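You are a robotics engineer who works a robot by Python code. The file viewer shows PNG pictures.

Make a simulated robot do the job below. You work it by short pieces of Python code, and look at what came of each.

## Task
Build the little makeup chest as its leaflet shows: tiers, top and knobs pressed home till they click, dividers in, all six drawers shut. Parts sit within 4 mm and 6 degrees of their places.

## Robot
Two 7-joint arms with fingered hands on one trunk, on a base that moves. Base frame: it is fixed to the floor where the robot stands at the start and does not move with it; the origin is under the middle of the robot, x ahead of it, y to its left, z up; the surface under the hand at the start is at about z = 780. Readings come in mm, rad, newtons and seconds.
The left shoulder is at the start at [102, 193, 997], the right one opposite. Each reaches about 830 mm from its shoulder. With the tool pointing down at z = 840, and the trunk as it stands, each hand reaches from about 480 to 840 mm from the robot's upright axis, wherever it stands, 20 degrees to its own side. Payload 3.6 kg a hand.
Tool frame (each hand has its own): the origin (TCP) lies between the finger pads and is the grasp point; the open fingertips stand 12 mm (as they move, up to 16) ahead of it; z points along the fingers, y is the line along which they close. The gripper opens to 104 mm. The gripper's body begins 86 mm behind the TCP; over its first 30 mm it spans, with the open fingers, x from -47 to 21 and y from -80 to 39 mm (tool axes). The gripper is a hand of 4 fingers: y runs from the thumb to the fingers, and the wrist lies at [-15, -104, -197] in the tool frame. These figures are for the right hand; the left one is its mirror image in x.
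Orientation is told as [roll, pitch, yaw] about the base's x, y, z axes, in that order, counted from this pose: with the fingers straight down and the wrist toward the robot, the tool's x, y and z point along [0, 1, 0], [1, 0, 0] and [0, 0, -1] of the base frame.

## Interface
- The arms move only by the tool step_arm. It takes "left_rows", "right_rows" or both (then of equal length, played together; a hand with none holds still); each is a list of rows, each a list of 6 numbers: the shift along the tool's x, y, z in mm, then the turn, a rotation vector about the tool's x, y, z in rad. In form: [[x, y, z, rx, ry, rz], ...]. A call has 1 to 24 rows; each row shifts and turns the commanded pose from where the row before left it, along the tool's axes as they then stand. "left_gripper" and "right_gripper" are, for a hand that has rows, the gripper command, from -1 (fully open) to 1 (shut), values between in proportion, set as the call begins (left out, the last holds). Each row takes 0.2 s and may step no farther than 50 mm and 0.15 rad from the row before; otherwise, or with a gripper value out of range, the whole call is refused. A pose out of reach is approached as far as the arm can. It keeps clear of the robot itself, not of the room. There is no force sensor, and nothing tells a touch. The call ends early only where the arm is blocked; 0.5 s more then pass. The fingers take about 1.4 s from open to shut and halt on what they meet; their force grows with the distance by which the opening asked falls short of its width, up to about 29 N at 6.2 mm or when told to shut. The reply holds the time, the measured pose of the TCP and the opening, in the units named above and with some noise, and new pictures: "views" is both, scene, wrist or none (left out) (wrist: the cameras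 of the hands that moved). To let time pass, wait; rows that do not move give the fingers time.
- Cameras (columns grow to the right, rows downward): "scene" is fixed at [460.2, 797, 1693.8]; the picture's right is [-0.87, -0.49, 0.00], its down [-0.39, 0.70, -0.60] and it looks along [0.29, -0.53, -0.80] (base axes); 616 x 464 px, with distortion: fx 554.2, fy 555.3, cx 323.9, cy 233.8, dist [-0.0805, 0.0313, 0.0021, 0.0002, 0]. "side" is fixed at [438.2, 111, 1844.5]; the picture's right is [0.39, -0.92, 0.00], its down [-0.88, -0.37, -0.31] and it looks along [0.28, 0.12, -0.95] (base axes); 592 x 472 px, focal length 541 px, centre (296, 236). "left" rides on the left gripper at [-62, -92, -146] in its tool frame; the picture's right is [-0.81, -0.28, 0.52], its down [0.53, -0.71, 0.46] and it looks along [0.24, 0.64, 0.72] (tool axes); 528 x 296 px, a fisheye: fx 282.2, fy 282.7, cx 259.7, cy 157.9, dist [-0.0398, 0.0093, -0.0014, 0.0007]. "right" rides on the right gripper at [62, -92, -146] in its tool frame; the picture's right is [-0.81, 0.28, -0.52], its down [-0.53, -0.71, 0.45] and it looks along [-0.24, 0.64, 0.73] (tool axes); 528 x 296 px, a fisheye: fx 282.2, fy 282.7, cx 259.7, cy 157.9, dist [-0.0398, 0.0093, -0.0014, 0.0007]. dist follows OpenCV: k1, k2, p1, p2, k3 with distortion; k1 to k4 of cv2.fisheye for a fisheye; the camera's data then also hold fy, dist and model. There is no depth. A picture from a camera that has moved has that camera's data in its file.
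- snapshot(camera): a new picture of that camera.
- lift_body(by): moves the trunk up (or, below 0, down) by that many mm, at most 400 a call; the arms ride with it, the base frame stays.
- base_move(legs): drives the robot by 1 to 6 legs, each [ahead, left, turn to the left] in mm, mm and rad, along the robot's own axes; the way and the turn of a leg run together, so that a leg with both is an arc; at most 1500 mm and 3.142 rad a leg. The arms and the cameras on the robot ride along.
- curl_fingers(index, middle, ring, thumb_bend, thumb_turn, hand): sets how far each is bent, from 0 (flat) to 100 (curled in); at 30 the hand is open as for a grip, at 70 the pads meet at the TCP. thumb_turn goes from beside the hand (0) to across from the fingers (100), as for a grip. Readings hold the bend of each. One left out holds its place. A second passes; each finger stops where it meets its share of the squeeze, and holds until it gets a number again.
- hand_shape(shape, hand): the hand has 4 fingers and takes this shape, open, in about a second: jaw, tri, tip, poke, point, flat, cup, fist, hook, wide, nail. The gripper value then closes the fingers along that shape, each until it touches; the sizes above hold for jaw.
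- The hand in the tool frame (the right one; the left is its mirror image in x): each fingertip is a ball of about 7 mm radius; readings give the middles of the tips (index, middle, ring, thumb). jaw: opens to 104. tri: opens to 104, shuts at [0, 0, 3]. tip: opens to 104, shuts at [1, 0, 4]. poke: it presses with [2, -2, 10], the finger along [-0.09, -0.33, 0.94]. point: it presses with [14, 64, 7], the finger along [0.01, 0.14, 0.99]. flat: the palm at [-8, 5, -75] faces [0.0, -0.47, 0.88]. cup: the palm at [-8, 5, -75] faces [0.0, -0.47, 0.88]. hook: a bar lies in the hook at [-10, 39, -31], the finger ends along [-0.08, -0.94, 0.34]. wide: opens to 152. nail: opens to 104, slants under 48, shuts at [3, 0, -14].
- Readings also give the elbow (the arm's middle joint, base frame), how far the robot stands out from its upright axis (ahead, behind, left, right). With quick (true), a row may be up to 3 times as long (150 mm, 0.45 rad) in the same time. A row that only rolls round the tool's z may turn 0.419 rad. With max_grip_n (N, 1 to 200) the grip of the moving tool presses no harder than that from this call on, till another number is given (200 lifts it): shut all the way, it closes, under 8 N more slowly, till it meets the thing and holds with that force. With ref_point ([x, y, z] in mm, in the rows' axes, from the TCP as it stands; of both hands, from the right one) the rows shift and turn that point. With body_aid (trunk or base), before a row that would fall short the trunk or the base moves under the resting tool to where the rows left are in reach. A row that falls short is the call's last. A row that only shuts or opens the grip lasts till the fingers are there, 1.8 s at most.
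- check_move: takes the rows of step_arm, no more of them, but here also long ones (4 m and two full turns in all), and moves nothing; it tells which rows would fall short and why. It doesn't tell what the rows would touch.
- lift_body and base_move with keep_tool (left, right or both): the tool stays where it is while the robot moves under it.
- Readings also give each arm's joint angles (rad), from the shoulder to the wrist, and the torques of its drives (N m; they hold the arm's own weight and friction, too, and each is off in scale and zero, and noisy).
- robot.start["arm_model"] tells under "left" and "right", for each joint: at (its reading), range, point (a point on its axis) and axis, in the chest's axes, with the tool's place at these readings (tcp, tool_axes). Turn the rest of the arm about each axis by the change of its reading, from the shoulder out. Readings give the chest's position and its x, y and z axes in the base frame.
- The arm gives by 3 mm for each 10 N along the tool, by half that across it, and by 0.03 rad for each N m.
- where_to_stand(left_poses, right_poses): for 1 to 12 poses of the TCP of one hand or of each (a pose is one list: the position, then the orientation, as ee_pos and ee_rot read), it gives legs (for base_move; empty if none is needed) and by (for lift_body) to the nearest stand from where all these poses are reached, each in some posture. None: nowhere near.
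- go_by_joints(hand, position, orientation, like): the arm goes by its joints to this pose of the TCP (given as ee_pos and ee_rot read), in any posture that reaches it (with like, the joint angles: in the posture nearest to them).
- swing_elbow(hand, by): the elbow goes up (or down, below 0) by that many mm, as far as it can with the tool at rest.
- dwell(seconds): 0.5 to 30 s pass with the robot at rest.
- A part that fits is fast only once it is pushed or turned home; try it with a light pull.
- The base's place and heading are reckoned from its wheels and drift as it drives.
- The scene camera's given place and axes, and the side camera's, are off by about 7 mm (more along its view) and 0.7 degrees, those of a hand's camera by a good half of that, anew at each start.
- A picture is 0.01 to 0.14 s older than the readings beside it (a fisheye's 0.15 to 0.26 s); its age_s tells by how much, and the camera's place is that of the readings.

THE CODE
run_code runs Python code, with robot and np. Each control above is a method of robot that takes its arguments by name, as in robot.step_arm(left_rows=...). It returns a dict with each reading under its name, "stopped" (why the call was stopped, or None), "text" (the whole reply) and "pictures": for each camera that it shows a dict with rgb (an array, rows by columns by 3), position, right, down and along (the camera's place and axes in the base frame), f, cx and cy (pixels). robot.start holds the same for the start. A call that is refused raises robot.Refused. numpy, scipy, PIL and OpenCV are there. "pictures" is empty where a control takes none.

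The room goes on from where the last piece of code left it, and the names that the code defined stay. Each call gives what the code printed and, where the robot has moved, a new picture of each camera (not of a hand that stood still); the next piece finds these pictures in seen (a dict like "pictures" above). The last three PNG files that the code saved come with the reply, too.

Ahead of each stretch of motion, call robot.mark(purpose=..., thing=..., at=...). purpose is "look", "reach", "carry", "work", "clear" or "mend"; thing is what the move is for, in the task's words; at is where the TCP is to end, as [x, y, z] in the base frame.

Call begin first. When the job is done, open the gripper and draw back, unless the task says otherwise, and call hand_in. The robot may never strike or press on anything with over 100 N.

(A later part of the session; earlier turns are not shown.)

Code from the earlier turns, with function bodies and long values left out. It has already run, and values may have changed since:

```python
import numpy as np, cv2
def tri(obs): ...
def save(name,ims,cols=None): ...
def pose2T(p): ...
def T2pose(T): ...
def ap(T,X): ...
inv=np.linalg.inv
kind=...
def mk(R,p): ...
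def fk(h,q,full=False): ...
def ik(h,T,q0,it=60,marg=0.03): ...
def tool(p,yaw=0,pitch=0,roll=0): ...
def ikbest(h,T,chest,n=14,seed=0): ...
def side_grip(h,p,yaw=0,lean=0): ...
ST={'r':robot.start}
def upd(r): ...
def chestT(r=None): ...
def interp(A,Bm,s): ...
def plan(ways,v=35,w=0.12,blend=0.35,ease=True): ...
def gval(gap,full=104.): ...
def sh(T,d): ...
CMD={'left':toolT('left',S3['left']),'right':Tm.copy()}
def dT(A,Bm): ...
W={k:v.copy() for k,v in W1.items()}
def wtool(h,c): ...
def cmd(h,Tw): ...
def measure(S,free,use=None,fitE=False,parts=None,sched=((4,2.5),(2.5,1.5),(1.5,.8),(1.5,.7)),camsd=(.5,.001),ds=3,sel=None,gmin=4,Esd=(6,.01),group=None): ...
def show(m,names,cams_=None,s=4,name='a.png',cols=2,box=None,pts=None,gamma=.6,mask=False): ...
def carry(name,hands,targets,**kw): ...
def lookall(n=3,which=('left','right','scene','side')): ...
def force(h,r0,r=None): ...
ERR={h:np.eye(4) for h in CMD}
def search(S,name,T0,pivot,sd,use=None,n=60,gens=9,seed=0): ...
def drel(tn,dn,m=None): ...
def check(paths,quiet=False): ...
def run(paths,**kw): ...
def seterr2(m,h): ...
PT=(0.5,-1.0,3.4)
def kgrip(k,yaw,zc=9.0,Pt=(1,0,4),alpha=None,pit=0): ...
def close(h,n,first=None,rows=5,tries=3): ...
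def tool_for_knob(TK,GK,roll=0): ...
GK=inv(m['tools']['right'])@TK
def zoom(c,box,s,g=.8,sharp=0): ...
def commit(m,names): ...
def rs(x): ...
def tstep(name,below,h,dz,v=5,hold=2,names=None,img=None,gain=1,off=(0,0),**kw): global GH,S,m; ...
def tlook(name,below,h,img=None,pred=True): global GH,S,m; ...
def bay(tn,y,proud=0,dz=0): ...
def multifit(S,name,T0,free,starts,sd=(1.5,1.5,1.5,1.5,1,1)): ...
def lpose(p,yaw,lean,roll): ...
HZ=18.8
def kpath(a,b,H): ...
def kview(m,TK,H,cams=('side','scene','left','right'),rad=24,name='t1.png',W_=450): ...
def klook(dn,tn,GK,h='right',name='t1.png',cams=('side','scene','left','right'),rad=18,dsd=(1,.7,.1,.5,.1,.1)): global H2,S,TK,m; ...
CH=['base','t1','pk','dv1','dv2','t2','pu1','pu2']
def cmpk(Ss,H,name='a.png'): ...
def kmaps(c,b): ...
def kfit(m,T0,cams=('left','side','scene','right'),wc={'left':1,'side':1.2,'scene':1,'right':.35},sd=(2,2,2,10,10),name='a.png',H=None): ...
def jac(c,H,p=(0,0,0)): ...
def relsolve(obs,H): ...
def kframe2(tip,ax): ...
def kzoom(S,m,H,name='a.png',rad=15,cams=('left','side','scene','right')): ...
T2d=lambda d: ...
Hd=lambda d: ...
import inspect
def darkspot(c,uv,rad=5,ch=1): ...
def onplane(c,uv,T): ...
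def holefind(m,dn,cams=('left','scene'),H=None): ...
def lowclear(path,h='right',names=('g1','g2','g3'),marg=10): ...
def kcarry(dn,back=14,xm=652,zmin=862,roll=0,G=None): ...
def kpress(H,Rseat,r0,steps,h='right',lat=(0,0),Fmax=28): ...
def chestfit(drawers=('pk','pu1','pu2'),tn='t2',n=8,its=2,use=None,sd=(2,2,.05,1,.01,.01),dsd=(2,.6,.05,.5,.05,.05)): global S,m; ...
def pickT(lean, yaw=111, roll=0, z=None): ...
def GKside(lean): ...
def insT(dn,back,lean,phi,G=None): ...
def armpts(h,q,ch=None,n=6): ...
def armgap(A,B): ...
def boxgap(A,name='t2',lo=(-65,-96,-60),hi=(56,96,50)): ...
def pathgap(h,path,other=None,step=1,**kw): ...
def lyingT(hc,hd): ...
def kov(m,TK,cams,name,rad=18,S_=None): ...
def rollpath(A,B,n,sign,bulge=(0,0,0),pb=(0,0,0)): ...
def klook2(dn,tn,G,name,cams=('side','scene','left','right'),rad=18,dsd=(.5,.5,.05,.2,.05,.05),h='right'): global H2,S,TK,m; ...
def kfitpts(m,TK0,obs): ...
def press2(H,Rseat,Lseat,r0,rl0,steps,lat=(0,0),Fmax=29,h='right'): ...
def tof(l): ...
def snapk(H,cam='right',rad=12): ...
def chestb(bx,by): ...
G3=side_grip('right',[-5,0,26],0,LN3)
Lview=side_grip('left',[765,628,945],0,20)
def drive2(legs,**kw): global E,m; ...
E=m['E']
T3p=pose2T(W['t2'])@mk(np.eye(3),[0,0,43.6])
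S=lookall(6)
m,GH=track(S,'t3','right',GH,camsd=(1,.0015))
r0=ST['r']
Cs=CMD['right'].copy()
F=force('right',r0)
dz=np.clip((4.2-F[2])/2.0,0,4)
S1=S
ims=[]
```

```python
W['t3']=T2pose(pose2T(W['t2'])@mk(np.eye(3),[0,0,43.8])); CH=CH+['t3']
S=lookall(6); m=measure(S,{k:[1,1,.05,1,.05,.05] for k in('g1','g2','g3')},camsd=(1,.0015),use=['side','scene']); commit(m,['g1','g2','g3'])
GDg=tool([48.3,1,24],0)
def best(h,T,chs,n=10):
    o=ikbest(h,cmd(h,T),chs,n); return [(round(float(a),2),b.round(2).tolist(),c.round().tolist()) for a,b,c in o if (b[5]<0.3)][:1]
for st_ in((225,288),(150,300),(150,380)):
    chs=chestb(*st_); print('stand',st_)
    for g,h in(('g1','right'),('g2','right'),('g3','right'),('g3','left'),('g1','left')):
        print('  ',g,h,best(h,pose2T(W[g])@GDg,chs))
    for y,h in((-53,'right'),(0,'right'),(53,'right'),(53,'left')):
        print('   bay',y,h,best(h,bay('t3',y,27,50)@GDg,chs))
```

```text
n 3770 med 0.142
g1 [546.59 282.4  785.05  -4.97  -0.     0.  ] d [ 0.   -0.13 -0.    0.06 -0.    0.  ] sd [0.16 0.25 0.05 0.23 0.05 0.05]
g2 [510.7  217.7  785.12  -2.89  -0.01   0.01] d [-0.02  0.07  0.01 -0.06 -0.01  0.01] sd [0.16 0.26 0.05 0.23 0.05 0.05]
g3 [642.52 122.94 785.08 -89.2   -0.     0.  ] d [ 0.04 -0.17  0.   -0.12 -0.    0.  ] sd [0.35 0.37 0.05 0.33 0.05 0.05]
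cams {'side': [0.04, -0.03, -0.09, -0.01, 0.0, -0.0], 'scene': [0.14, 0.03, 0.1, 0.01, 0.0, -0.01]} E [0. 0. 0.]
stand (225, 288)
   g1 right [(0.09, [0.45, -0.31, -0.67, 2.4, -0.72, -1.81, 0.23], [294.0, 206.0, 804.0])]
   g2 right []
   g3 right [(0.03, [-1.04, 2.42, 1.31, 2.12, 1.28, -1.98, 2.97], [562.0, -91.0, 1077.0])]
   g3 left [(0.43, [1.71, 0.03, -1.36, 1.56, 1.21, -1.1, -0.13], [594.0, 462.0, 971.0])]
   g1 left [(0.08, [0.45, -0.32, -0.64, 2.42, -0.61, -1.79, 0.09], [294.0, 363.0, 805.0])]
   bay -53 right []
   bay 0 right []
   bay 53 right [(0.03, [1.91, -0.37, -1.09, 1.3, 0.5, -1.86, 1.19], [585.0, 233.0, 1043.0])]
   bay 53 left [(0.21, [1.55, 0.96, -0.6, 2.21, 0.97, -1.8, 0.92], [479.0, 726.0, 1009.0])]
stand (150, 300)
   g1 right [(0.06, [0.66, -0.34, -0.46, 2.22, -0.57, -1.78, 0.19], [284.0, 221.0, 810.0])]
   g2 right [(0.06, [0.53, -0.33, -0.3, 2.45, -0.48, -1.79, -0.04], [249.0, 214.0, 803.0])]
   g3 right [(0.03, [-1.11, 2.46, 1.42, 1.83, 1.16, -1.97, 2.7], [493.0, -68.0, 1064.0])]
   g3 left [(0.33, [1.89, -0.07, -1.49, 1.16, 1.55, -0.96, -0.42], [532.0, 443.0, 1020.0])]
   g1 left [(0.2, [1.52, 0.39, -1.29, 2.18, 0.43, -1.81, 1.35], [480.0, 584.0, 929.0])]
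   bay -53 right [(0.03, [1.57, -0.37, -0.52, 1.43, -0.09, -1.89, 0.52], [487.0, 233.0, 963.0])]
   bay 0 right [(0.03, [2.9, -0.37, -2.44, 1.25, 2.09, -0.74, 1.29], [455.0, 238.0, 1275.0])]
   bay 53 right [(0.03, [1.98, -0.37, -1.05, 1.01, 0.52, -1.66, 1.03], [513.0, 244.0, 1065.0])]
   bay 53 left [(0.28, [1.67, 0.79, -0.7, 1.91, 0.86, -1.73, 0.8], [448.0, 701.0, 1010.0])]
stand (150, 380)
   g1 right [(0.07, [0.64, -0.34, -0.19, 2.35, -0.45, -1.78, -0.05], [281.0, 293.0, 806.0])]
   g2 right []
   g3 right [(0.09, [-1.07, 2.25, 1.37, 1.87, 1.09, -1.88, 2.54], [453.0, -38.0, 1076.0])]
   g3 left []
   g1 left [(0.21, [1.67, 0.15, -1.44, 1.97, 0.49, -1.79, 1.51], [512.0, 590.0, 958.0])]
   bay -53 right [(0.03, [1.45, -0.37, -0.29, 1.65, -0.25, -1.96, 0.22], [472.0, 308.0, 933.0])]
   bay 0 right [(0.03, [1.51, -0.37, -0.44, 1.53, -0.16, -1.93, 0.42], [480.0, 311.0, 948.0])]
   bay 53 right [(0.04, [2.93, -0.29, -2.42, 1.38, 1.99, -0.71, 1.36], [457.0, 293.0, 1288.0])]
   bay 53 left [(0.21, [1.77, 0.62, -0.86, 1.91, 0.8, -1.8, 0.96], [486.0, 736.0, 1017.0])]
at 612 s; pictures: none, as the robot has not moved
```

```python
LIM=np.array([j for j in robot.start['arm_model']['right']['range']]); LIML=np.array(robot.start['arm_model']['left']['range']); print(LIML.T)
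SEEDS=[np.array(x) for x in([2.0,.8,-1.8,1.4,2.2,-.9,-.3],[1.96,.6,-1.88,2.1,.1,-.7,.26],[1.66,.49,-.92,1.49,1.37,-1.28,-.84],[2.3,.15,-1.7,1.55,1.5,-.76,-.3],[1.7,.6,-1.2,1.9,.8,-1.6,.9],[2.4,.5,-2.1,2.0,1.0,-1.0,1.0],[1.6,1.0,-1.2,2.2,1.5,-1.2,-.3])]
def margin(h,Tw,chs):
    L=LIM if h=='right' else LIML; b=None
    for s in SEEDS:
        q,e=ik(h,inv(chs)@inv(E)@Tw,s,it=40)
        if e>.02 or q[5]>0: continue
        mg=np.minimum(q-L[:,0],L[:,1]-q); el=ap(E@chs,fk(h,q,True)[1][3])
        sc=mg.min()
        if el[2]<900: sc-=1
        if b is None or sc>b[0]: b=(round(float(sc),2),int(mg.argmin())+1,el.round().astype(int).tolist())
    return b
def sg(h,lean,xg=10,zg=22): return side_grip(h,[xg,0,zg],0,lean)
for st_ in((225,288),(160,340)):
    chs=chestb(*st_); print('stand',st_)
    for lean in(15,30):
        for h in('right','left'):
            print(' lean',lean,h,[(g,margin(h,pose2T(W[g])@sg(h,lean),chs)) for g in('g1','g2','g3')])
            print('      bays',[margin(h,bay('t3',y,40,2)@sg(h,lean),chs) for y in(-53,0,53)])
    print(' knob in',[margin('right',tool_for_knob(bay('t3',y)@mk(np.array([[0,0,-1.],[0,1,0],[1,0,0]]),[0,0,HZ]),GK),chs) for y in(-53,0,53)])
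    print(' knob pick',[margin('right',kgrip(k,0,11.3,PT,pit=2),chs) for k in('k1','k3','K')])
    print(' clamp',[margin('left',pose2T(W['t3'])@side_grip('left',[8,y,32],0,20),chs) for y in(-26.5,26.5)])
```

```text
[[-1.15 -0.4  -2.57  0.03 -2.86 -2.01 -3.  ]
 [ 2.97  2.57  2.57  2.51  2.86  2.01  3.  ]]
stand (225, 288)
 lean 15 right [('g1', None), ('g2', None), ('g3', (0.05, 4, [538, -119, 1113]))]
      bays [(0.64, 4, [604, 27, 1020]), (0.58, 2, [616, 65, 1141]), (0.42, 2, [617, 117, 1140])]
 lean 15 left [('g1', (0.06, 4, [558, 665, 1084])), ('g2', (0.06, 4, [601, 582, 1068])), ('g3', (0.25, 2, [604, 401, 1032]))]
      bays [(0.35, 4, [472, 742, 1128]), (0.36, 4, [435, 760, 1052]), (0.42, 4, [394, 779, 1107])]
 lean 30 right [('g1', None), ('g2', None), ('g3', (0.12, 4, [585, -49, 1130]))]
      bays [(0.45, 4, [600, 15, 1015]), (0.58, 4, [615, 64, 1150]), (0.43, 2, [616, 114, 1046])]
 lean 30 left [('g1', None), ('g2', None), ('g3', (0.41, 2, [608, 453, 1012]))]
      bays [(0.16, 4, [453, 746, 1168]), (0.18, 4, [400, 777, 1112]), (0.23, 4, [354, 787, 1085])]
 knob in [(0.31, 4, [607, 3, 1117]), (0.43, 4, [597, 49, 984]), (0.47, 2, [618, 102, 1055])]
 knob pick [(0.64, 4, [365, -213, 1055]), (0.86, 4, [343, -214, 1041]), (0.93, 4, [395, -202, 1035])]
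 clamp [(0.65, 4, [495, 721, 1037]), (0.68, 4, [466, 743, 1044])]
stand (160, 340)
 lean 15 right [('g1', (0.17, 4, [454, -87, 1096])), ('g2', (0.05, 4, [345, -141, 1021])), ('g3', (0.25, 4, [399, -106, 994]))]
      bays [(0.81, 4, [533, 45, 1035]), (0.7, 2, [548, 80, 1126]), (0.54, 2, [554, 130, 1127])]
 lean 15 left [('g1', (0.35, 4, [528, 659, 1105])), ('g2', (0.36, 4, [550, 588, 1102])), ('g3', None)]
      bays [(0.62, 4, [474, 711, 988]), (0.6, 4, [439, 772, 1124]), (0.61, 4, [411, 788, 1041])]
 lean 30 right [('g1', (0.03, 4, [446, -92, 1068])), ('g2', None), ('g3', (0.29, 4, [488, -47, 1133]))]
      bays [(0.59, 4, [521, 28, 1014]), (0.68, 4, [542, 68, 1044]), (0.58, 2, [551, 118, 1046])]
 lean 30 left [('g1', (0.2, 4, [470, 679, 941])), ('g2', (0.24, 4, [549, 584, 1060])), ('g3', None)]
      bays [(0.41, 4, [456, 753, 1146]), (0.39, 4, [417, 782, 1030]), (0.41, 4, [378, 812, 1118])]
 knob in [(0.43, 4, [498, 3, 982]), (0.52, 4, [542, 54, 1116]), (0.63, 4, [553, 103, 1103])]
 knob pick [(1.03, 4, [336, -130, 979]), (0.99, 6, [342, -131, 985]), (0.98, 5, [390, -114, 1000])]
 clamp [(0.88, 6, [489, 716, 1043]), (0.86, 6, [466, 743, 1045])]
at 612 s; pictures: none, as the robot has not moved
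```

```python
chs=chestb(105,345); LNG=25; GG=sg('right',LNG,9.5,24)
print([(g,margin('right',pose2T(W[g])@GG,chs)) for g in('g1','g2','g3')])
print([margin('right',bay('t3',y,33,1)@GG,chs) for y in(-53,0,53)],[margin('right',kgrip(k,0,11.3,PT,pit=2),chs) for k in('k1','k3')],margin('left',Lview,chs))
b=ST['r']['robot x, y, heading']; DRV=np.array([105-b[0],345-b[1],0])
Th=sh(pose2T(W['g2'])@GG,[0,0,62]); Tpd=sh(Th,-DRV); print(margin('right',Tpd,chestT()))
cur=sh(E@CMD['right']@ERR['right'],[0,0,-2.5]); up=sh(cur,[0,0,52]); mid=interp(up,Tpd,.45); mid[2,3]=up[2,3]-8
p=plan({'right':[cmd('right',T) for T in(up,mid,Tpd)]},v=[16,38,38],w=.1,blend=.4); check(p); pathgap('right',p['right'],step=2,name='t3',lo=(-65,-96,-100))
```

```text
[('g1', (0.25, 4, [363, -82, 980])), ('g2', (0.14, 4, [326, -131, 1087])), ('g3', (0.48, 4, [417, -63, 1092]))]
[(0.81, 2, [481, 52, 1045]), (0.69, 2, [494, 91, 1121]), (0.53, 2, [500, 139, 1121])] [(1.07, 5, [337, -106, 995]), (0.79, 4, [354, -102, 1013])] (0.7, 5, [423, 741, 1109])
(0.08, 4, [435, -193, 1111])
14 rows: every row is in reach
0 [754.0, 463.0, 922.0] chest (-18, 20) arm (45, 16, 16) table 121 q [2.3, 0.1, -1.7, 1.6, 1.5, -0.7, -0.3]
2 [753.0, 461.0, 951.0] chest (-3, 20) arm (44, 16, 16) table 150 q [2.3, 0.2, -1.7, 1.6, 1.5, -0.8, -0.3]
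4 [738.0, 422.0, 961.0] chest (7, 20) arm (85, 16, 16) table 160 q [2.4, 0.3, -1.7, 1.7, 1.5, -0.8, -0.2]
6 [714.0, 356.0, 956.0] chest (3, 20) arm (154, 16, 16) table 155 q [2.4, 0.5, -1.7, 2.0, 1.4, -0.8, -0.2]
8 [690.0, 293.0, 938.0] chest (23, 19) arm (221, 16, 16) table 137 q [2.4, 0.7, -1.7, 2.2, 1.4, -0.8, -0.1]
10 [668.0, 233.0, 908.0] chest (78, 19) arm (275, 0, 0) table 107 q [2.3, 0.9, -1.8, 2.3, 1.3, -0.7, -0.2]
12 [645.0, 173.0, 878.0] chest (140, 16) arm (275, 0, 0) table 77 q [2.3, 1.2, -1.9, 2.4, 1.2, -0.7, -0.3]
13 [640.0, 160.0, 871.0] chest (154, 16) arm (275, 0, 0) table 70 q [2.3, 1.2, -1.9, 2.4, 1.3, -0.7, -0.4]
at 612 s; pictures: scene, side
```

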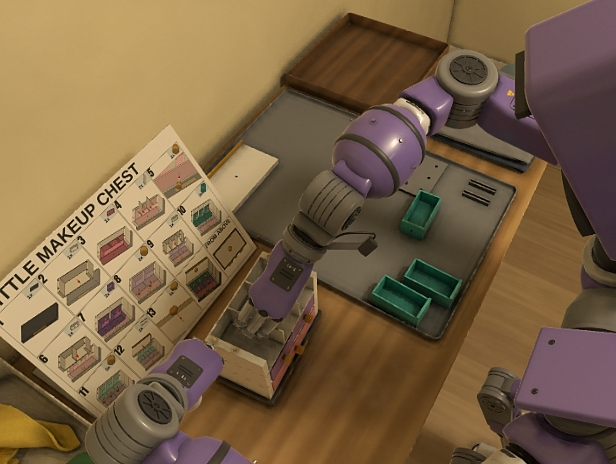

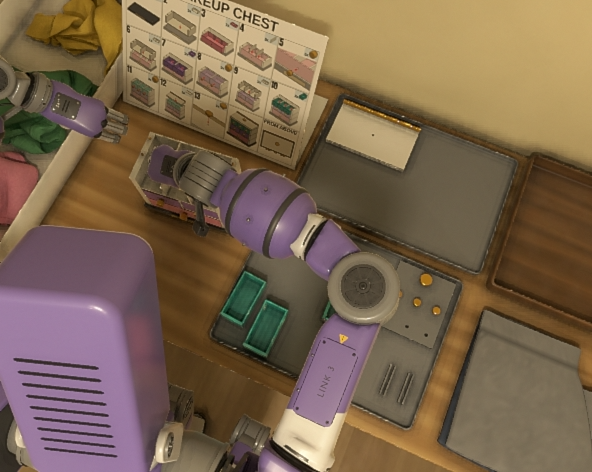

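```python
DRV=np.array([75-b[0],335-b[1],0]); chs=chestb(75,335)
print([(g,margin('right',pose2T(W[g])@GG,chs)) for g in('g1','g2','g3')],[margin('right',bay('t3',y,33,1)@GG,chs) for y in(-53,53)],margin('right',kgrip('k3',0,11.3,PT,pit=2),chs))
robot.mark(purpose='clear',thing='tier 3',at=up[:3,3].round().tolist())
r=run({'right':[sh(Cs,[0,0,1.7])]*3},grip={'right':gval(76)},max_grip_n=200,show=False)
Tpd=sh(Th,-DRV); mid=interp(up,Tpd,.45); mid[2,3]=up[2,3]-2
p=plan({'right':[cmd('right',T) for T in(up,mid,Tpd)]},v=[16,38,38],w=.1,blend=.4)
robot.mark(purpose='reach',thing='green drawer',at=(pose2T(W['g2'])@GG)[:3,3].round().tolist())
r=run(p)
r=upd(robot.hand_shape(shape='tri',hand='right')); print(r['right_finger_gap'],r['right_fingertips'])
S=drive2([[float(DRV[0]),float(DRV[1]),0]])
S=lookall(8)
m=measure(S,{},fitE=True,sched=((6,4),(4,2.5),(2.5,1.5),(1.5,.8),(1.5,.7))); E=m['E']
m=measure(S,{'g2':[1,1,.1,.5,.1,.1],'t3':[1,1,.5,.5,.1,.1]},camsd=(1,.0015),group={'t3':[k for k in CH if k!='t3']})
for h in CMD: seterr2(m,h); print(h,T2pose(ERR[h]))
show(m,['g2','g1'],s=3,name='t1.png',cols=2,cams_=['right','side','scene'])
```

```text
[('g1', (0.37, 4, [388, -72, 1096])), ('g2', (0.24, 4, [291, -128, 1004])), ('g3', (0.61, 4, [403, -55, 1092]))] [(0.75, 2, [460, 60, 1113]), (0.45, 2, [470, 154, 1113])] (0.57, 4, [364, -72, 994])
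t616.1 right pos [669.5 175.4 870.9] err [-2.24  3.02 -0.29] [0.08 0.02 0.21] gap 78.9 q [2.27, 1.15, -1.86, 2.33, 1.3, -0.66, -0.4] elb [460.4, -178.5, 1107.4]
97.0 [[8.7, 56.7, 3.3], [-8.5, 57.8, 4.0], [-25.1, -7.7, -51.4], [0.1, -59.4, 1.3]]
[74.6, 331.1, 0.006] [138.1, 331.9, 1108.3] [0.8403, 0.0052, -0.5421]
t619.1 left pos [611.8 676.8 945.2] err [ 1.    0.61 -2.12] [ 0.03 -0.4  -0.06] gap 30.0 q [1.53, 1.12, -0.57, 1.49, 1.84, -1.52, -1.41] elb [290.8, 799.7, 1029.3]
t619.1 right pos [517.8 220.9 872.3] err [-1.79  1.3   1.04] [-0.01 -0.    0.08] gap 96.9 q [2.27, 1.15, -1.86, 2.33, 1.3, -0.66, -0.39] elb [314.6, -134.2, 1106.5]
n 7503 med 0.181
cams {'left': [-0.05, 0.78, -0.63, -0.04, -0.02, -0.0], 'right': [-0.5, 0.58, -0.63, -0.03, -0.02, 0.0], 'scene': [0.08, 0.08, -0.1, 0.01, 0.0, -0.03], 'side': [0.09, -0.08, -0.1, -0.0, -0.0, 0.01]} E [ 0.51  0.36 -0.11]
n 7508 med 0.176
g2 [510.92 217.92 785.13  -3.01  -0.03   0.01] d [ 0.23  0.23  0.01 -0.12 -0.02  0.  ] sd [0.17 0.23 0.09 0.19 0.09 0.09]
t3 [758.86 463.45 885.98   4.36   0.02   0.03] d [ 0.07 -0.17 -0.36 -0.01  0.03  0.03] sd [0.13 0.11 0.22 0.05 0.06 0.06]
cams {'left': [-0.07, 1.05, -1.29, -0.04, -0.02, 0.01], 'right': [-0.38, 0.65, -0.61, -0.01, -0.01, 0.0], 'scene': [0.13, 0.1, -0.03, 0.01, 0.0, -0.03], 'side': [0.1, -0.06, 0.12, -0.0, 0.0, 0.01]} E [-0.  0.  0.]
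left [ 0.36 -0.69  2.08  0.05  0.28  0.11]
right [ 0.29 -0.48  0.09  0.04  0.01  0.  ]
at 638 s; pictures: scene, right, left, side, t1.png
```

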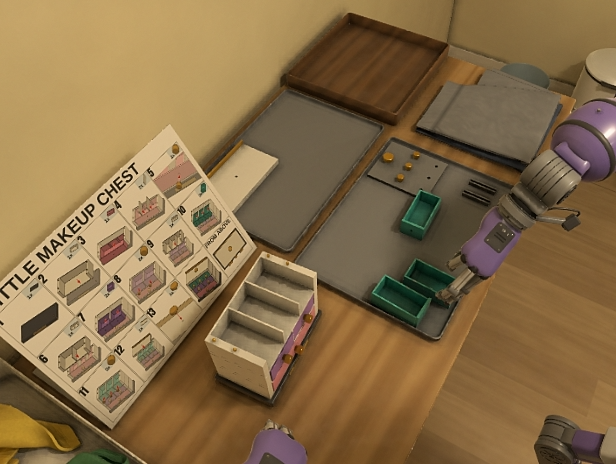

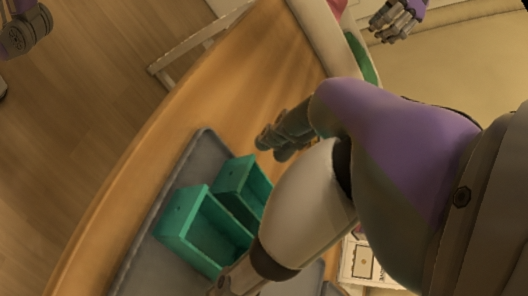

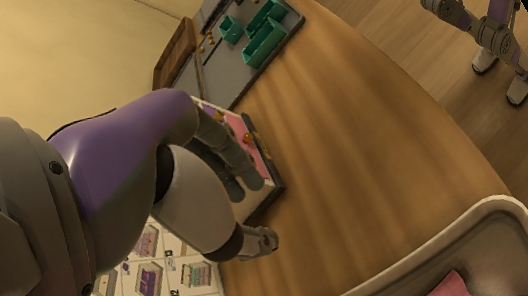

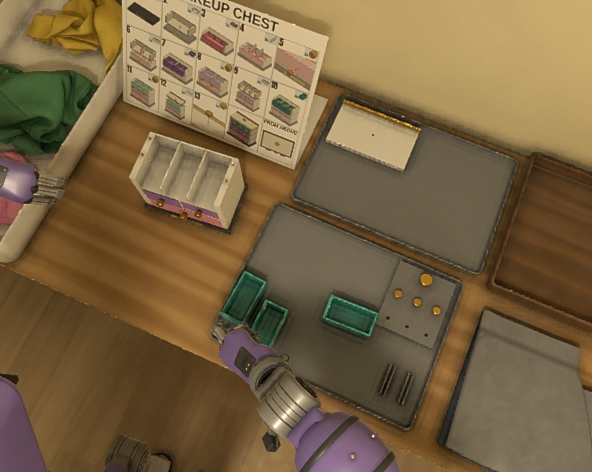

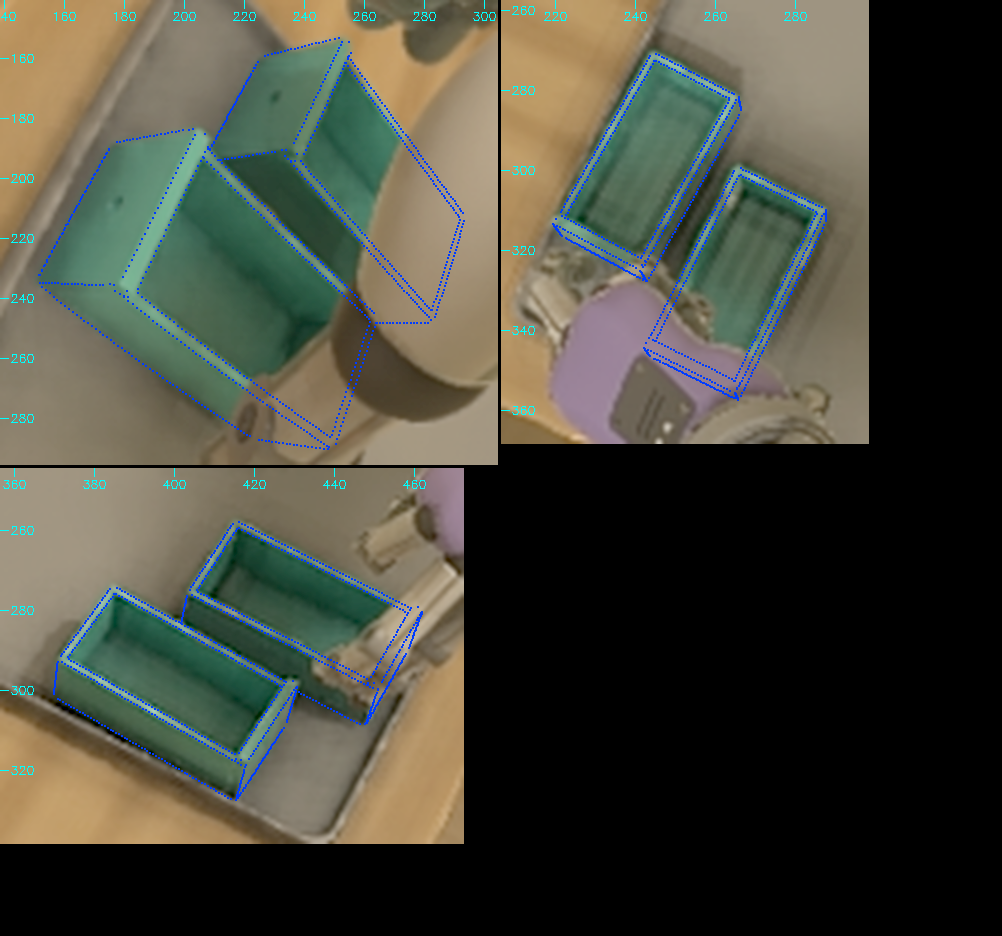

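```python
commit(m,CH+['g2']); GG=sg('right',LNG,12.5,24)
def gpick(g,via=None,v=(16,9),gap=62):
    global S,m,GH,r
    Tg=pose2T(W[g])@GG
    ways=([] if via is None else via)+[sh(Tg,[0,0,28]),Tg]
    r=run(plan({'right':[cmd('right',T) for T in ways]},v=list(v),w=.13,blend=.45),grip={'right':gval(gap)},hold=1,max_grip_n=200)
    S=lookall(4); m=measure(S,{g:[1,1,.1,1,.1,.1]},camsd=(1,.0015)); commit(m,[g]); Tr=inv(pose2T(W[g]))@m['tools']['right']
    print(T2pose(Tr),ap(Tr,r['right_fingertips']).round(1).tolist())
    e=Tr[:3,3]-GG[:3,3]
    if np.abs(e).max()<4:
        r=close('right',14,first=pose2T(W[g])[:3,:3]@np.array([-e[0],-e[1],0]),rows=6)
        S=lookall(5); m=measure(S,{g:[1,1,.3,2,.5,.5]},camsd=(1,.0015)); commit(m,[g]); GH=inv(m['tools']['right'])@pose2T(W[g]); print(T2pose(inv(GH)))
gpick('g2')
show(m,['g2'],s=3,name='t2.png',cols=2,cams_=['right','side','scene'])
```

```text
t641.8 right pos [523.3 220.7 809.3] err [-1.4   1.56 -0.04] [-0.04  0.17  0.22] gap 61.2 q [2.09, 1.11, -1.9, 2.25, 1.09, -0.56, -0.34] elb [321.9, -124.9, 1078.7]
n 7216 med 0.177
g2 [510.73 218.09 785.15  -3.09  -0.04   0.02] d [-0.19  0.17  0.02 -0.09 -0.01  0.01] sd [0.22 0.35 0.09 0.3  0.09 0.1 ]
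cams {'left': [-0.2, 1.09, -1.2, -0.03, -0.0, 0.01], 'right': [-0.13, 1.64, -0.28, -0.02, -0.02, -0.03], 'scene': [0.14, 0.11, -0.02, 0.01, 0.0, -0.03], 'side': [0.1, -0.07, 0.12, -0.0, 0.0, 0.01]} E [0. 0. 0.]
[  11.78    0.88   24.22 -179.76   24.88  179.98] [[6.2, 39.6, 17.8], [20.9, 38.1, 24.4], [11.3, -5.8, 84.3], [13.1, -38.4, 22.2]]
gap 41.0 [[8.3, 28.5, 4.4], [-7.9, 28.2, 4.4], [-24.8, -6.5, -59.6], [-0.4, -30.0, 3.2]]
n 7215 med 0.178
g2 [510.58 217.32 785.19  -2.99  -0.02   0.19] d [-0.15 -0.77  0.05  0.11  0.02  0.17] sd [0.23 0.37 0.25 0.31 0.27 0.32]
cams {'left': [-0.29, 1.03, -1.28, -0.04, 0.0, 0.0], 'right': [-0.9, 1.24, -0.34, -0.02, -0.04, -0.03], 'scene': [0.13, 0.1, -0.04, 0.01, 0.0, -0.03], 'side': [0.09, -0.07, 0.12, -0.0, 0.0, 0.02]} E [0. 0. 0.]
[  12.65    0.91   23.72 -179.78   24.83 -179.9 ]
at 643 s; pictures: scene, right, side, t2.png
```

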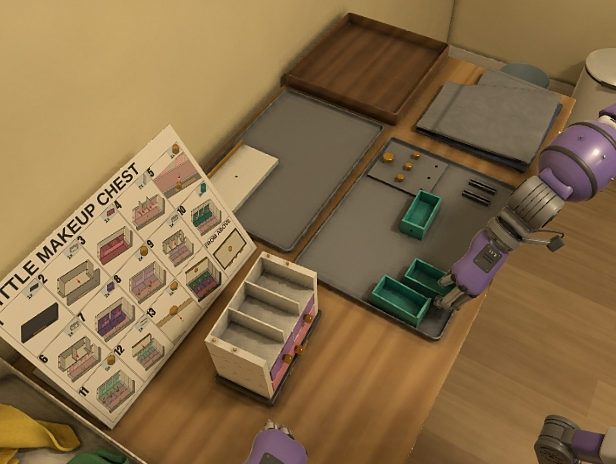

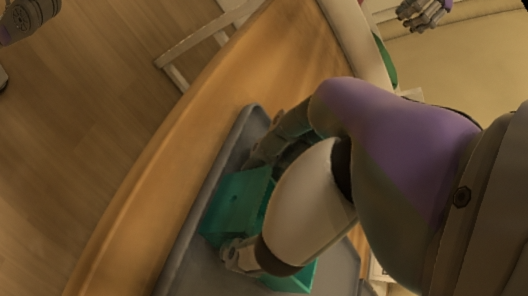

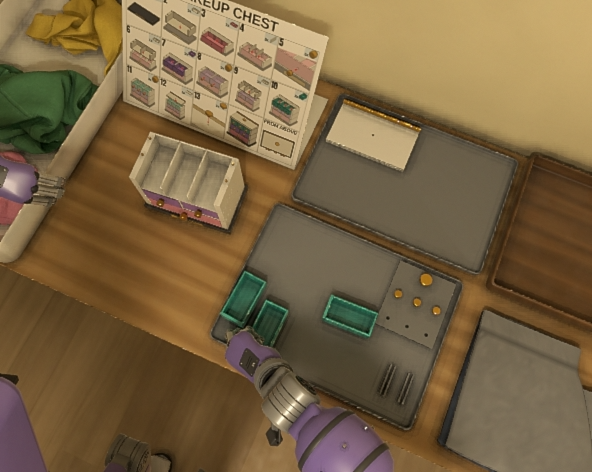

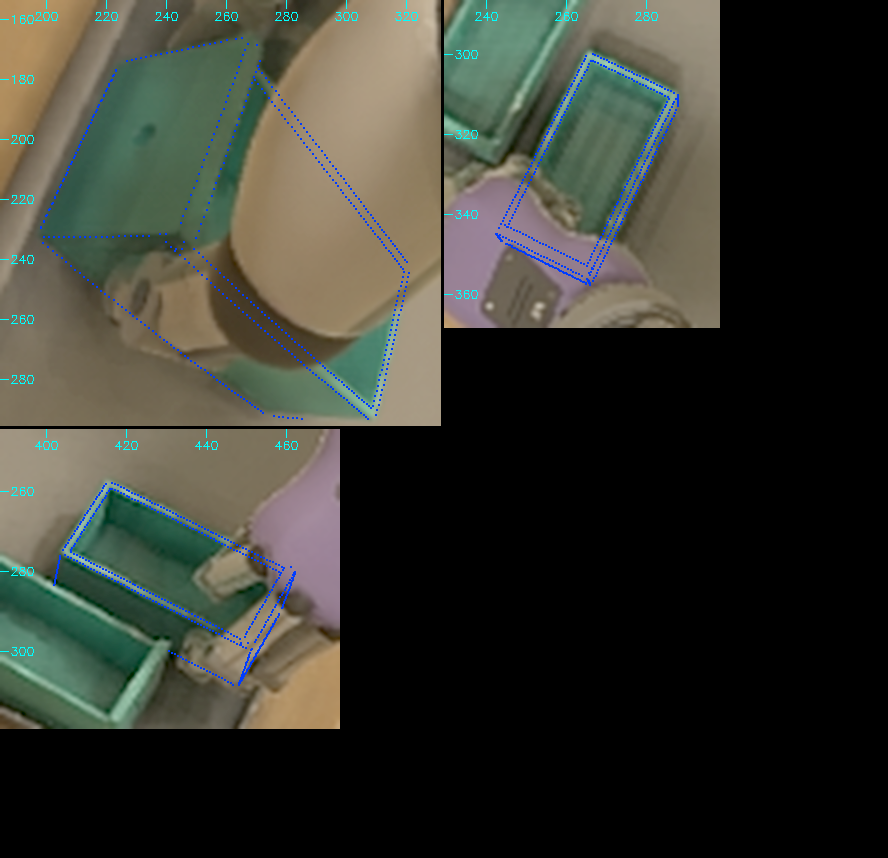

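```python
YB=53.3
def gcarry(g,y,left=None,zl=48,extra=()):
    global r
    A=pose2T(W[g]); B=bay('t3',y,104.6,2.7)
    c0=sh(A,[0,0,8]); c1=sh(A,[0,0,zl]); c2=interp(A,B,.6); c2[:3,3]=[B[0,3]-30,A[1,3]*.4+B[1,3]*.6,B[2,3]-4]; c3=B@mk(np.eye(3),[-16,-6,1])
    ways=[c0,c1]+(list(extra) if extra else [c2])+[c3,B]
    p=carry(g,['right'],ways,v=[5,18]+[36]*(len(ways)-4)+[30,8],w=.12,blend=.5); n=len(p['right'])
    if left is not None:
        pl=plan({'left':[cmd('left',T) for T in left]},v=22,w=.06,blend=.4)['left']; p['left']=[CMD['left']]*(n-len(pl))+pl
    pathgap('right',p['right'],p.get('left'),step=4,name='t3',lo=(-65,-96,-100))
    robot.mark(purpose='carry',thing='green drawer',at=(bay('t3',y,33,.7)@inv(GH))[:3,3].round().tolist())
    r=run(p,hold=2)
def glook(g,img=None,search_=True):
    global S,m,GH
    S=lookall(6); Tt=wtool('right',S['right']); T=Tt@GH
    if search_: T=search(S,g,T,ap(Tt,[0,0,3]),(.7,.7,.7,1,2,1.5),n=40,gens=6)
    W[g]=T2pose(T)
    m=measure(S,{g:[1.5,1.5,1.5,2,3,2],'t3':[.3,.3,.05,.2,.01,.01]},camsd=(1,.0015),group={'t3':[k for k in CH if k!='t3']}); W[g]=m['W'][g]
    G_=inv(m['tools']['right'])@pose2T(W[g]); d=dT(GH,G_); print('slip',d[:3],np.degrees(d[3:])); GH=G_
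    T=drel('t3',g,m)
    if img: show(m,[g,'t3'],s=3,name=img,cols=2)
    return T
Lview2=side_grip('left',[748,618,955],2,24)
gcarry('g2',YB,left=[Lview2])
T=glook('g2','t1.png')
```

```text
0 [524.0, 217.0, 812.0] chest (186, 19) arm (275, 0, 0) table 11 q [2.1, 1.1, -1.9, 2.2, 1.1, -0.6, -0.4]
4 [533.0, 241.0, 864.0] chest (167, 19) arm (275, 0, 0) table 63 q [2.2, 1.0, -1.8, 2.3, 1.2, -0.7, -0.3]
8 [576.0, 369.0, 904.0] chest (101, 19) arm (185, 16, 16) table 103 q [2.3, 0.6, -1.7, 2.0, 1.3, -0.7, -0.2]
12 [598.0, 486.0, 917.0] chest (72, 19) arm (84, 16, 16) table 116 q [2.3, 0.2, -1.7, 1.7, 1.4, -0.7, -0.2]
15 [614.0, 506.0, 916.0] chest (54, 19) arm (94, 16, 16) table 115 q [2.2, 0.2, -1.7, 1.5, 1.4, -0.7, -0.3]
t647.5 right pos [611.6 509.  917.8] err [-2.02  0.87  1.49] [ 0.05 -0.04  0.2 ] gap 0.0 q [2.26, 0.15, -1.7, 1.54, 1.44, -0.74, -0.3] elb [464.6, 121.6, 1129.9]
t647.5 left pos [745.5 619.4 955. ] err [ 0.08 -0.68 -1.76] [ 0.24 -0.05 -0.14] gap 30.0 q [1.86, 0.68, -0.7, 0.95, 1.56, -1.51, -1.52] elb [403.8, 709.1, 1046.9]
search [ 0.69  1.1  -2.91  4.16  7.67  3.87] 324.0
n 4970 med 0.187
g2 [597.46 505.28 891.75   8.63   7.85   4.57] d [-0.45 -0.46 -0.35  0.08  0.73  0.26] sd [1.02 1.06 1.03 1.81 2.4  1.63]
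t3 [758.9  463.54 886.     4.28   0.02   0.03] d [ 0.04  0.08  0.02 -0.08  0.    0.  ] sd [0.12 0.12 0.05 0.05 0.01 0.01]
cams {'left': [1.55, 0.11, 0.95, 0.02, -0.1, -0.08], 'right': [-0.92, -0.28, 0.1, 0.01, -0.03, 0.02], 'scene': [0.09, 0.07, -0.02, 0.01, 0.01, -0.03], 'side': [0.09, -0.07, 0.14, -0.0, 0.0, 0.02]} E [-0. -0.  0.]
slip [-1.74  1.11 -0.45] [4.38 8.38 3.9 ]
rel [-157.88   53.68    5.65    4.34    7.83    4.54] back bottom [-62.45  60.93  -7.51] back top [-57.78  58.67  25.08]
at 647 s; pictures: scene, right, left, side, t1.png
```

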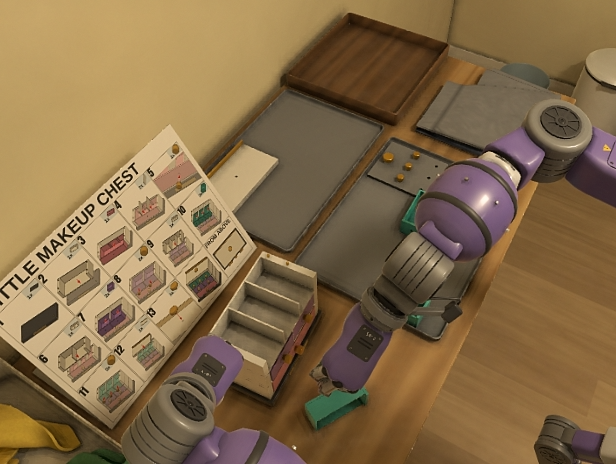

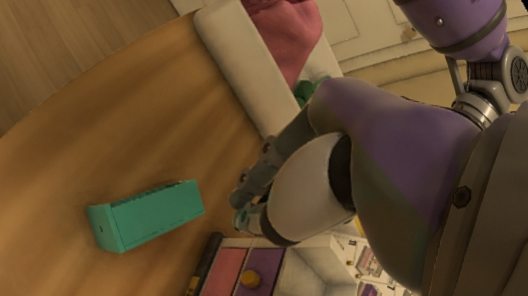

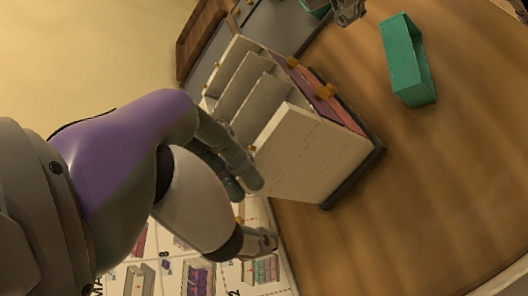

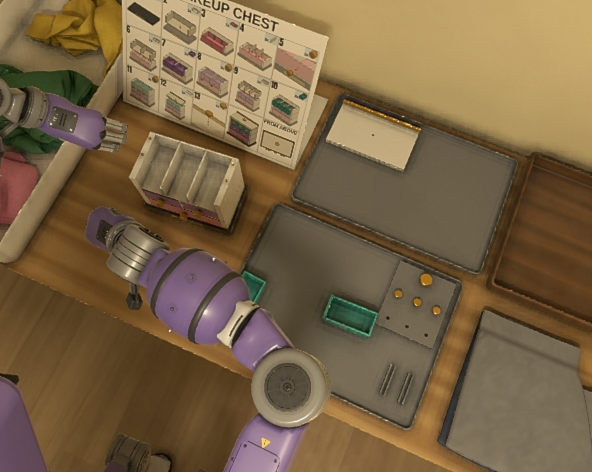

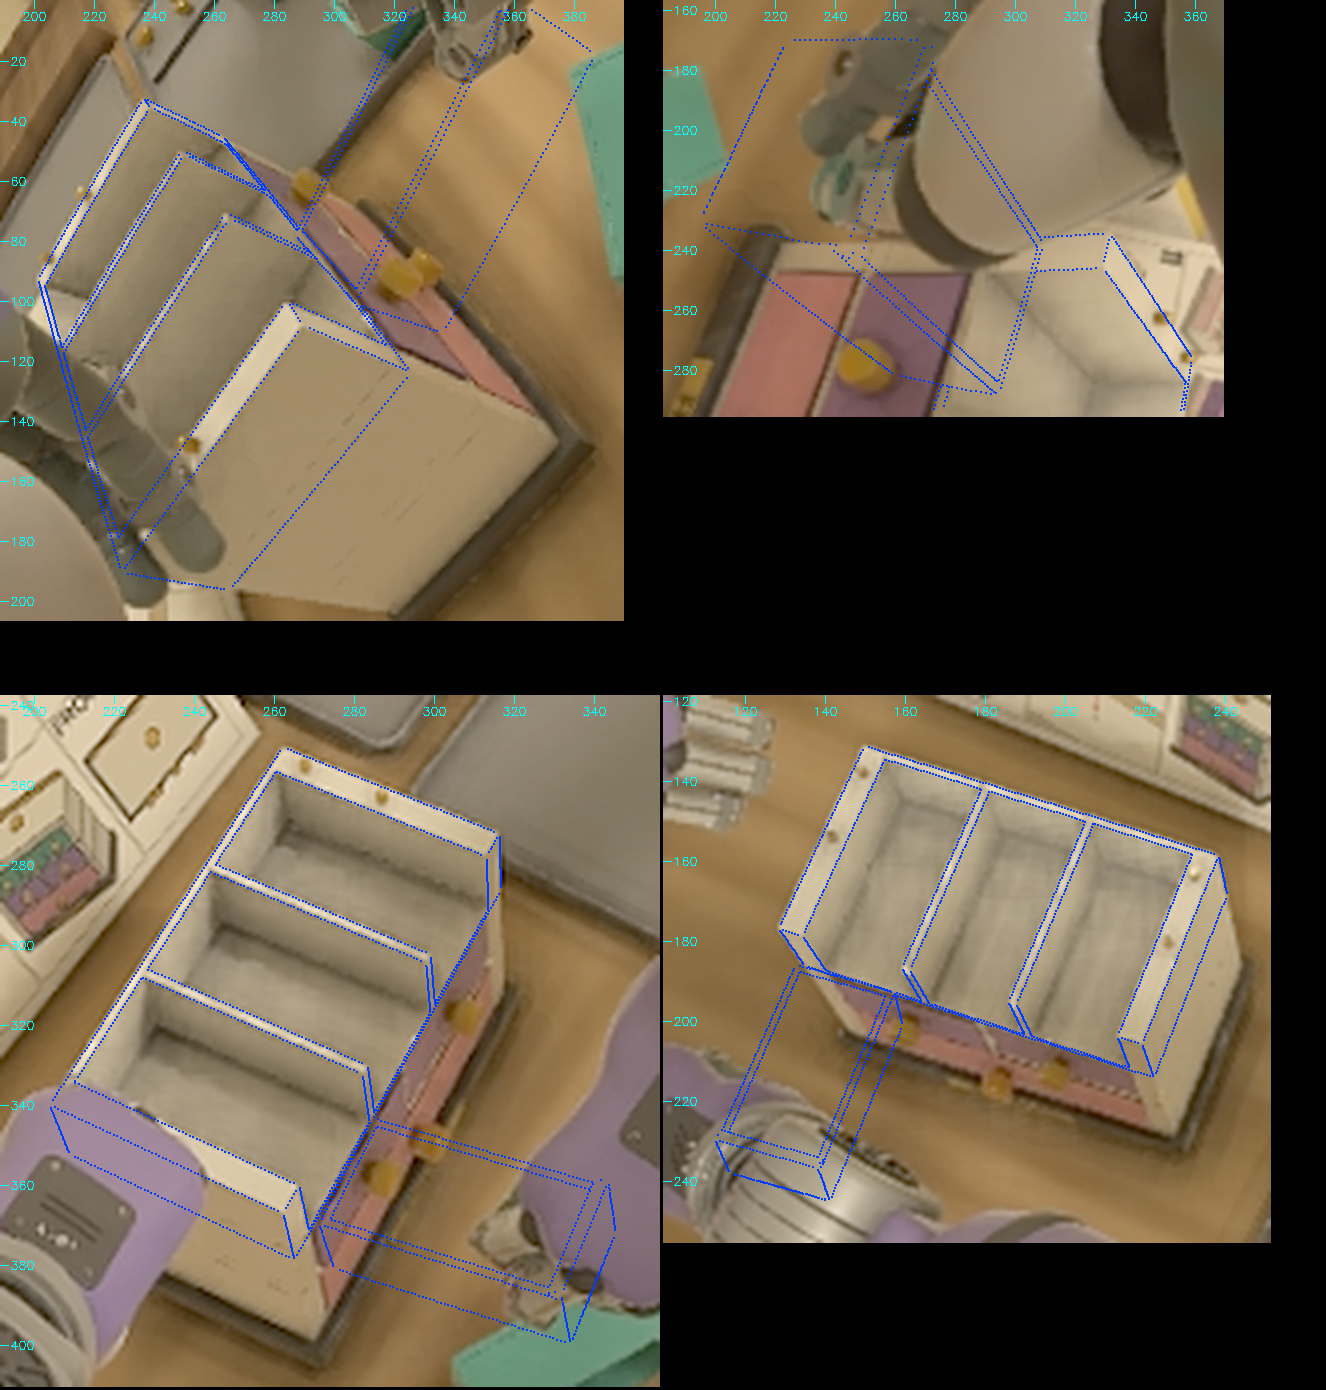

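```python
S=lookall(8); m=measure(S,{'g1':[2,2,.05,2,.05,.05],'g3':[1,1,.05,1,.05,.05]},camsd=(1,.0015),parts=[k for k in W if k!='g2'])
print(ST['r']['right_fingertips'])
ims=[zoom(S['left'],(360,0,460,120),6,.7,.5),zoom(S['right'],(70,160,220,270),5,.7,.5),zoom(S['scene'],(295,375,385,440),8,.7,.5)]
save('t2.png',ims,3)
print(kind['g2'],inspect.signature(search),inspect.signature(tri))
```

```text
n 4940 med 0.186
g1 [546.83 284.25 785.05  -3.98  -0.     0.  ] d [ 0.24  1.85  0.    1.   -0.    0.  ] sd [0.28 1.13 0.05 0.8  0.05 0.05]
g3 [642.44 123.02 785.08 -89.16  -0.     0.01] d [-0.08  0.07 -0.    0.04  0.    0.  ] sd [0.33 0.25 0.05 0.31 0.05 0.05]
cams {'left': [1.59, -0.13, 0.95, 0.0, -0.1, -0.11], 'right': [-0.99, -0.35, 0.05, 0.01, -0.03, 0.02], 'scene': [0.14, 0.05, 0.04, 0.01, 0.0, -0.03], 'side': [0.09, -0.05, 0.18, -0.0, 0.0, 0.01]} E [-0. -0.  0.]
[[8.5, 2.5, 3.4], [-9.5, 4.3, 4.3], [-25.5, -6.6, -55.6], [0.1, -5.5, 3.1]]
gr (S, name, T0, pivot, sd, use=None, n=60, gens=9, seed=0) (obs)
at 647 s; pictures: none, as the robot has not moved
```

View /workdir/runs/start0/t2.png

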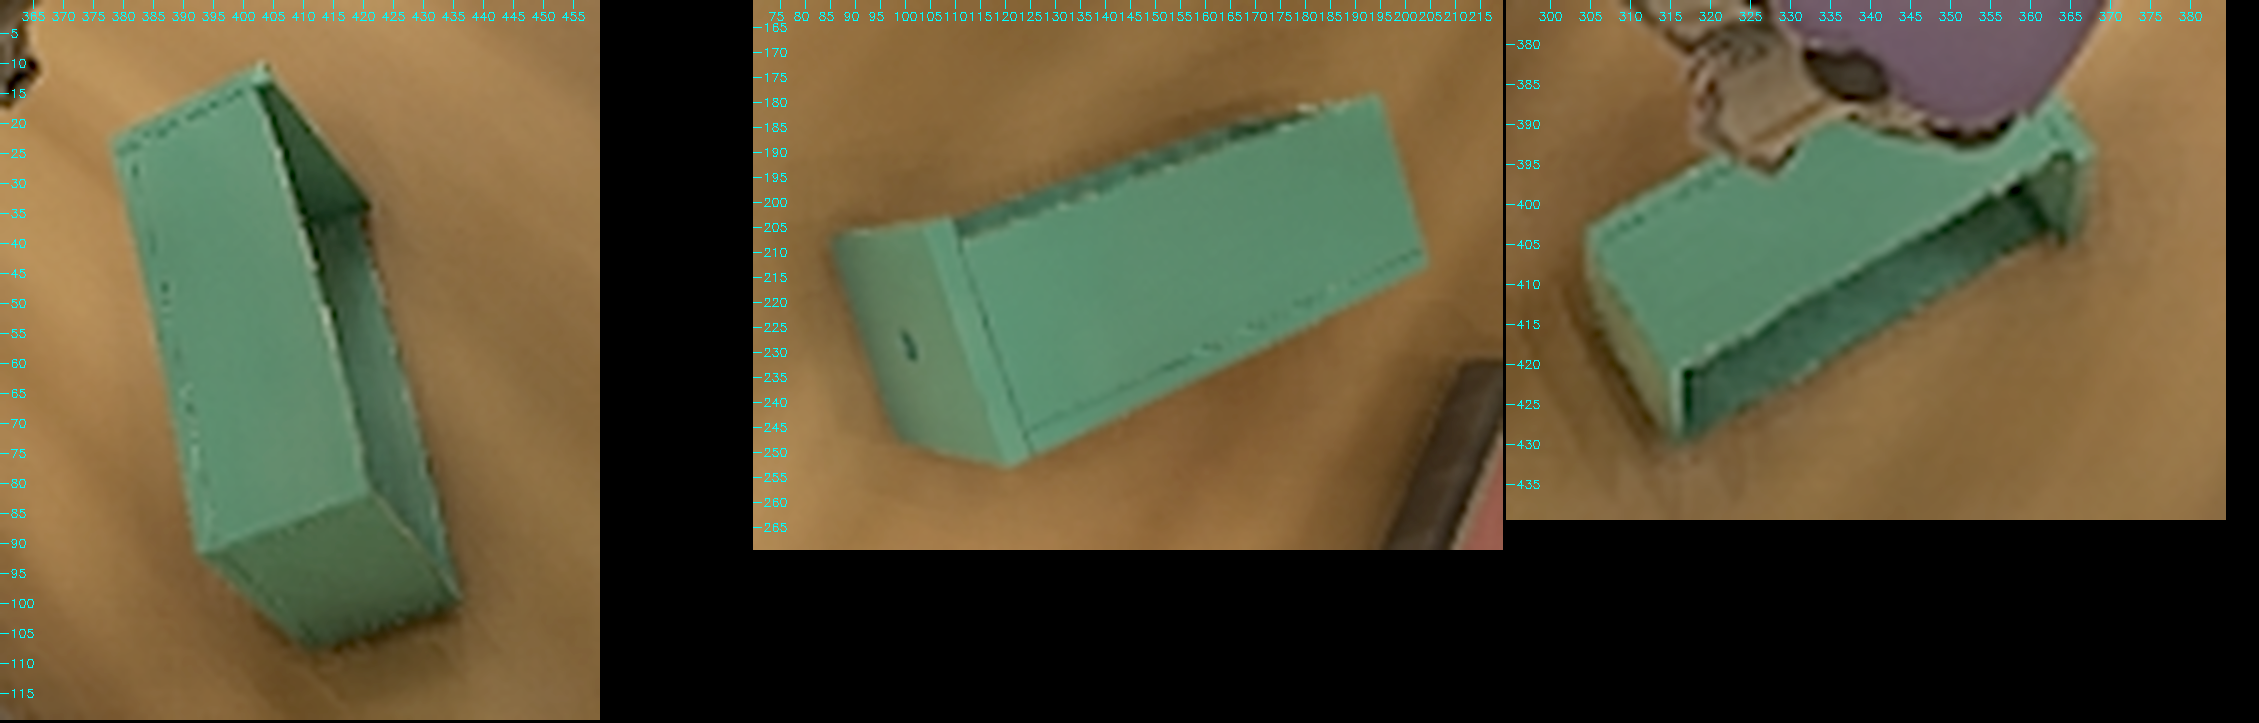

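```python
Z=mk(np.eye(3),[0,0,830.7]); cr=m['cams']['right']
P=[onplane(cr,uv,Z)[:2] for uv in([105,203.5],[120.5,253],[204.5,212.5],[195,178.5])]; print(np.round(P,1))
xd=np.r_[P[2]-P[1],0]; xd/=np.linalg.norm(xd); yd=np.array([0,0,-1.]); zd=np.cross(xd,yd)
Tf=mk(np.c_[xd,yd,zd],np.r_[P[1],830.7-23.9]); W['g2']=T2pose(Tf); print(W['g2'],np.abs(pose2T(W['g2'])-Tf).max())
m=measure(S,{'g2':[2,2,.5,3,1,1]},camsd=(1,.0015)); commit(m,['g2']); Tf=pose2T(W['g2']); print(Tf)
show(m,['g2'],s=4,name='t1.png',cols=3,cams_=['left','right','scene'])
```

```text
[[561.7 472.9]
 [593.5 452.8]
 [640.9 534.1]
 [612.9 551.2]]
[593.54 452.82 806.8   59.77   0.   -90.  ] 2.220446049250313e-16
n 6266 med 0.201
g2 [593.62 453.42 806.32  59.42   0.94 -90.18] d [ 0.08  0.6  -0.48 -0.35  0.94 -0.18] sd [0.2  0.23 0.37 0.13 0.27 0.21]
cams {'left': [1.51, -0.14, 0.86, -0.01, -0.08, -0.13], 'right': [-0.92, -0.69, 1.13, 0.0, -0.0, 0.03], 'scene': [0.12, 0.05, 0.12, 0.01, 0.0, -0.03], 'side': [0.1, -0.06, 0.19, -0.0, 0.01, 0.01]} E [-0.  0.  0.]
[[  0.51  -0.01  -0.86 593.62]
 [  0.86  -0.02   0.51 453.42]
 [ -0.02  -1.    -0.   806.32]
 [  0.     0.     0.     1.  ]]
at 647 s; pictures: t1.png
```

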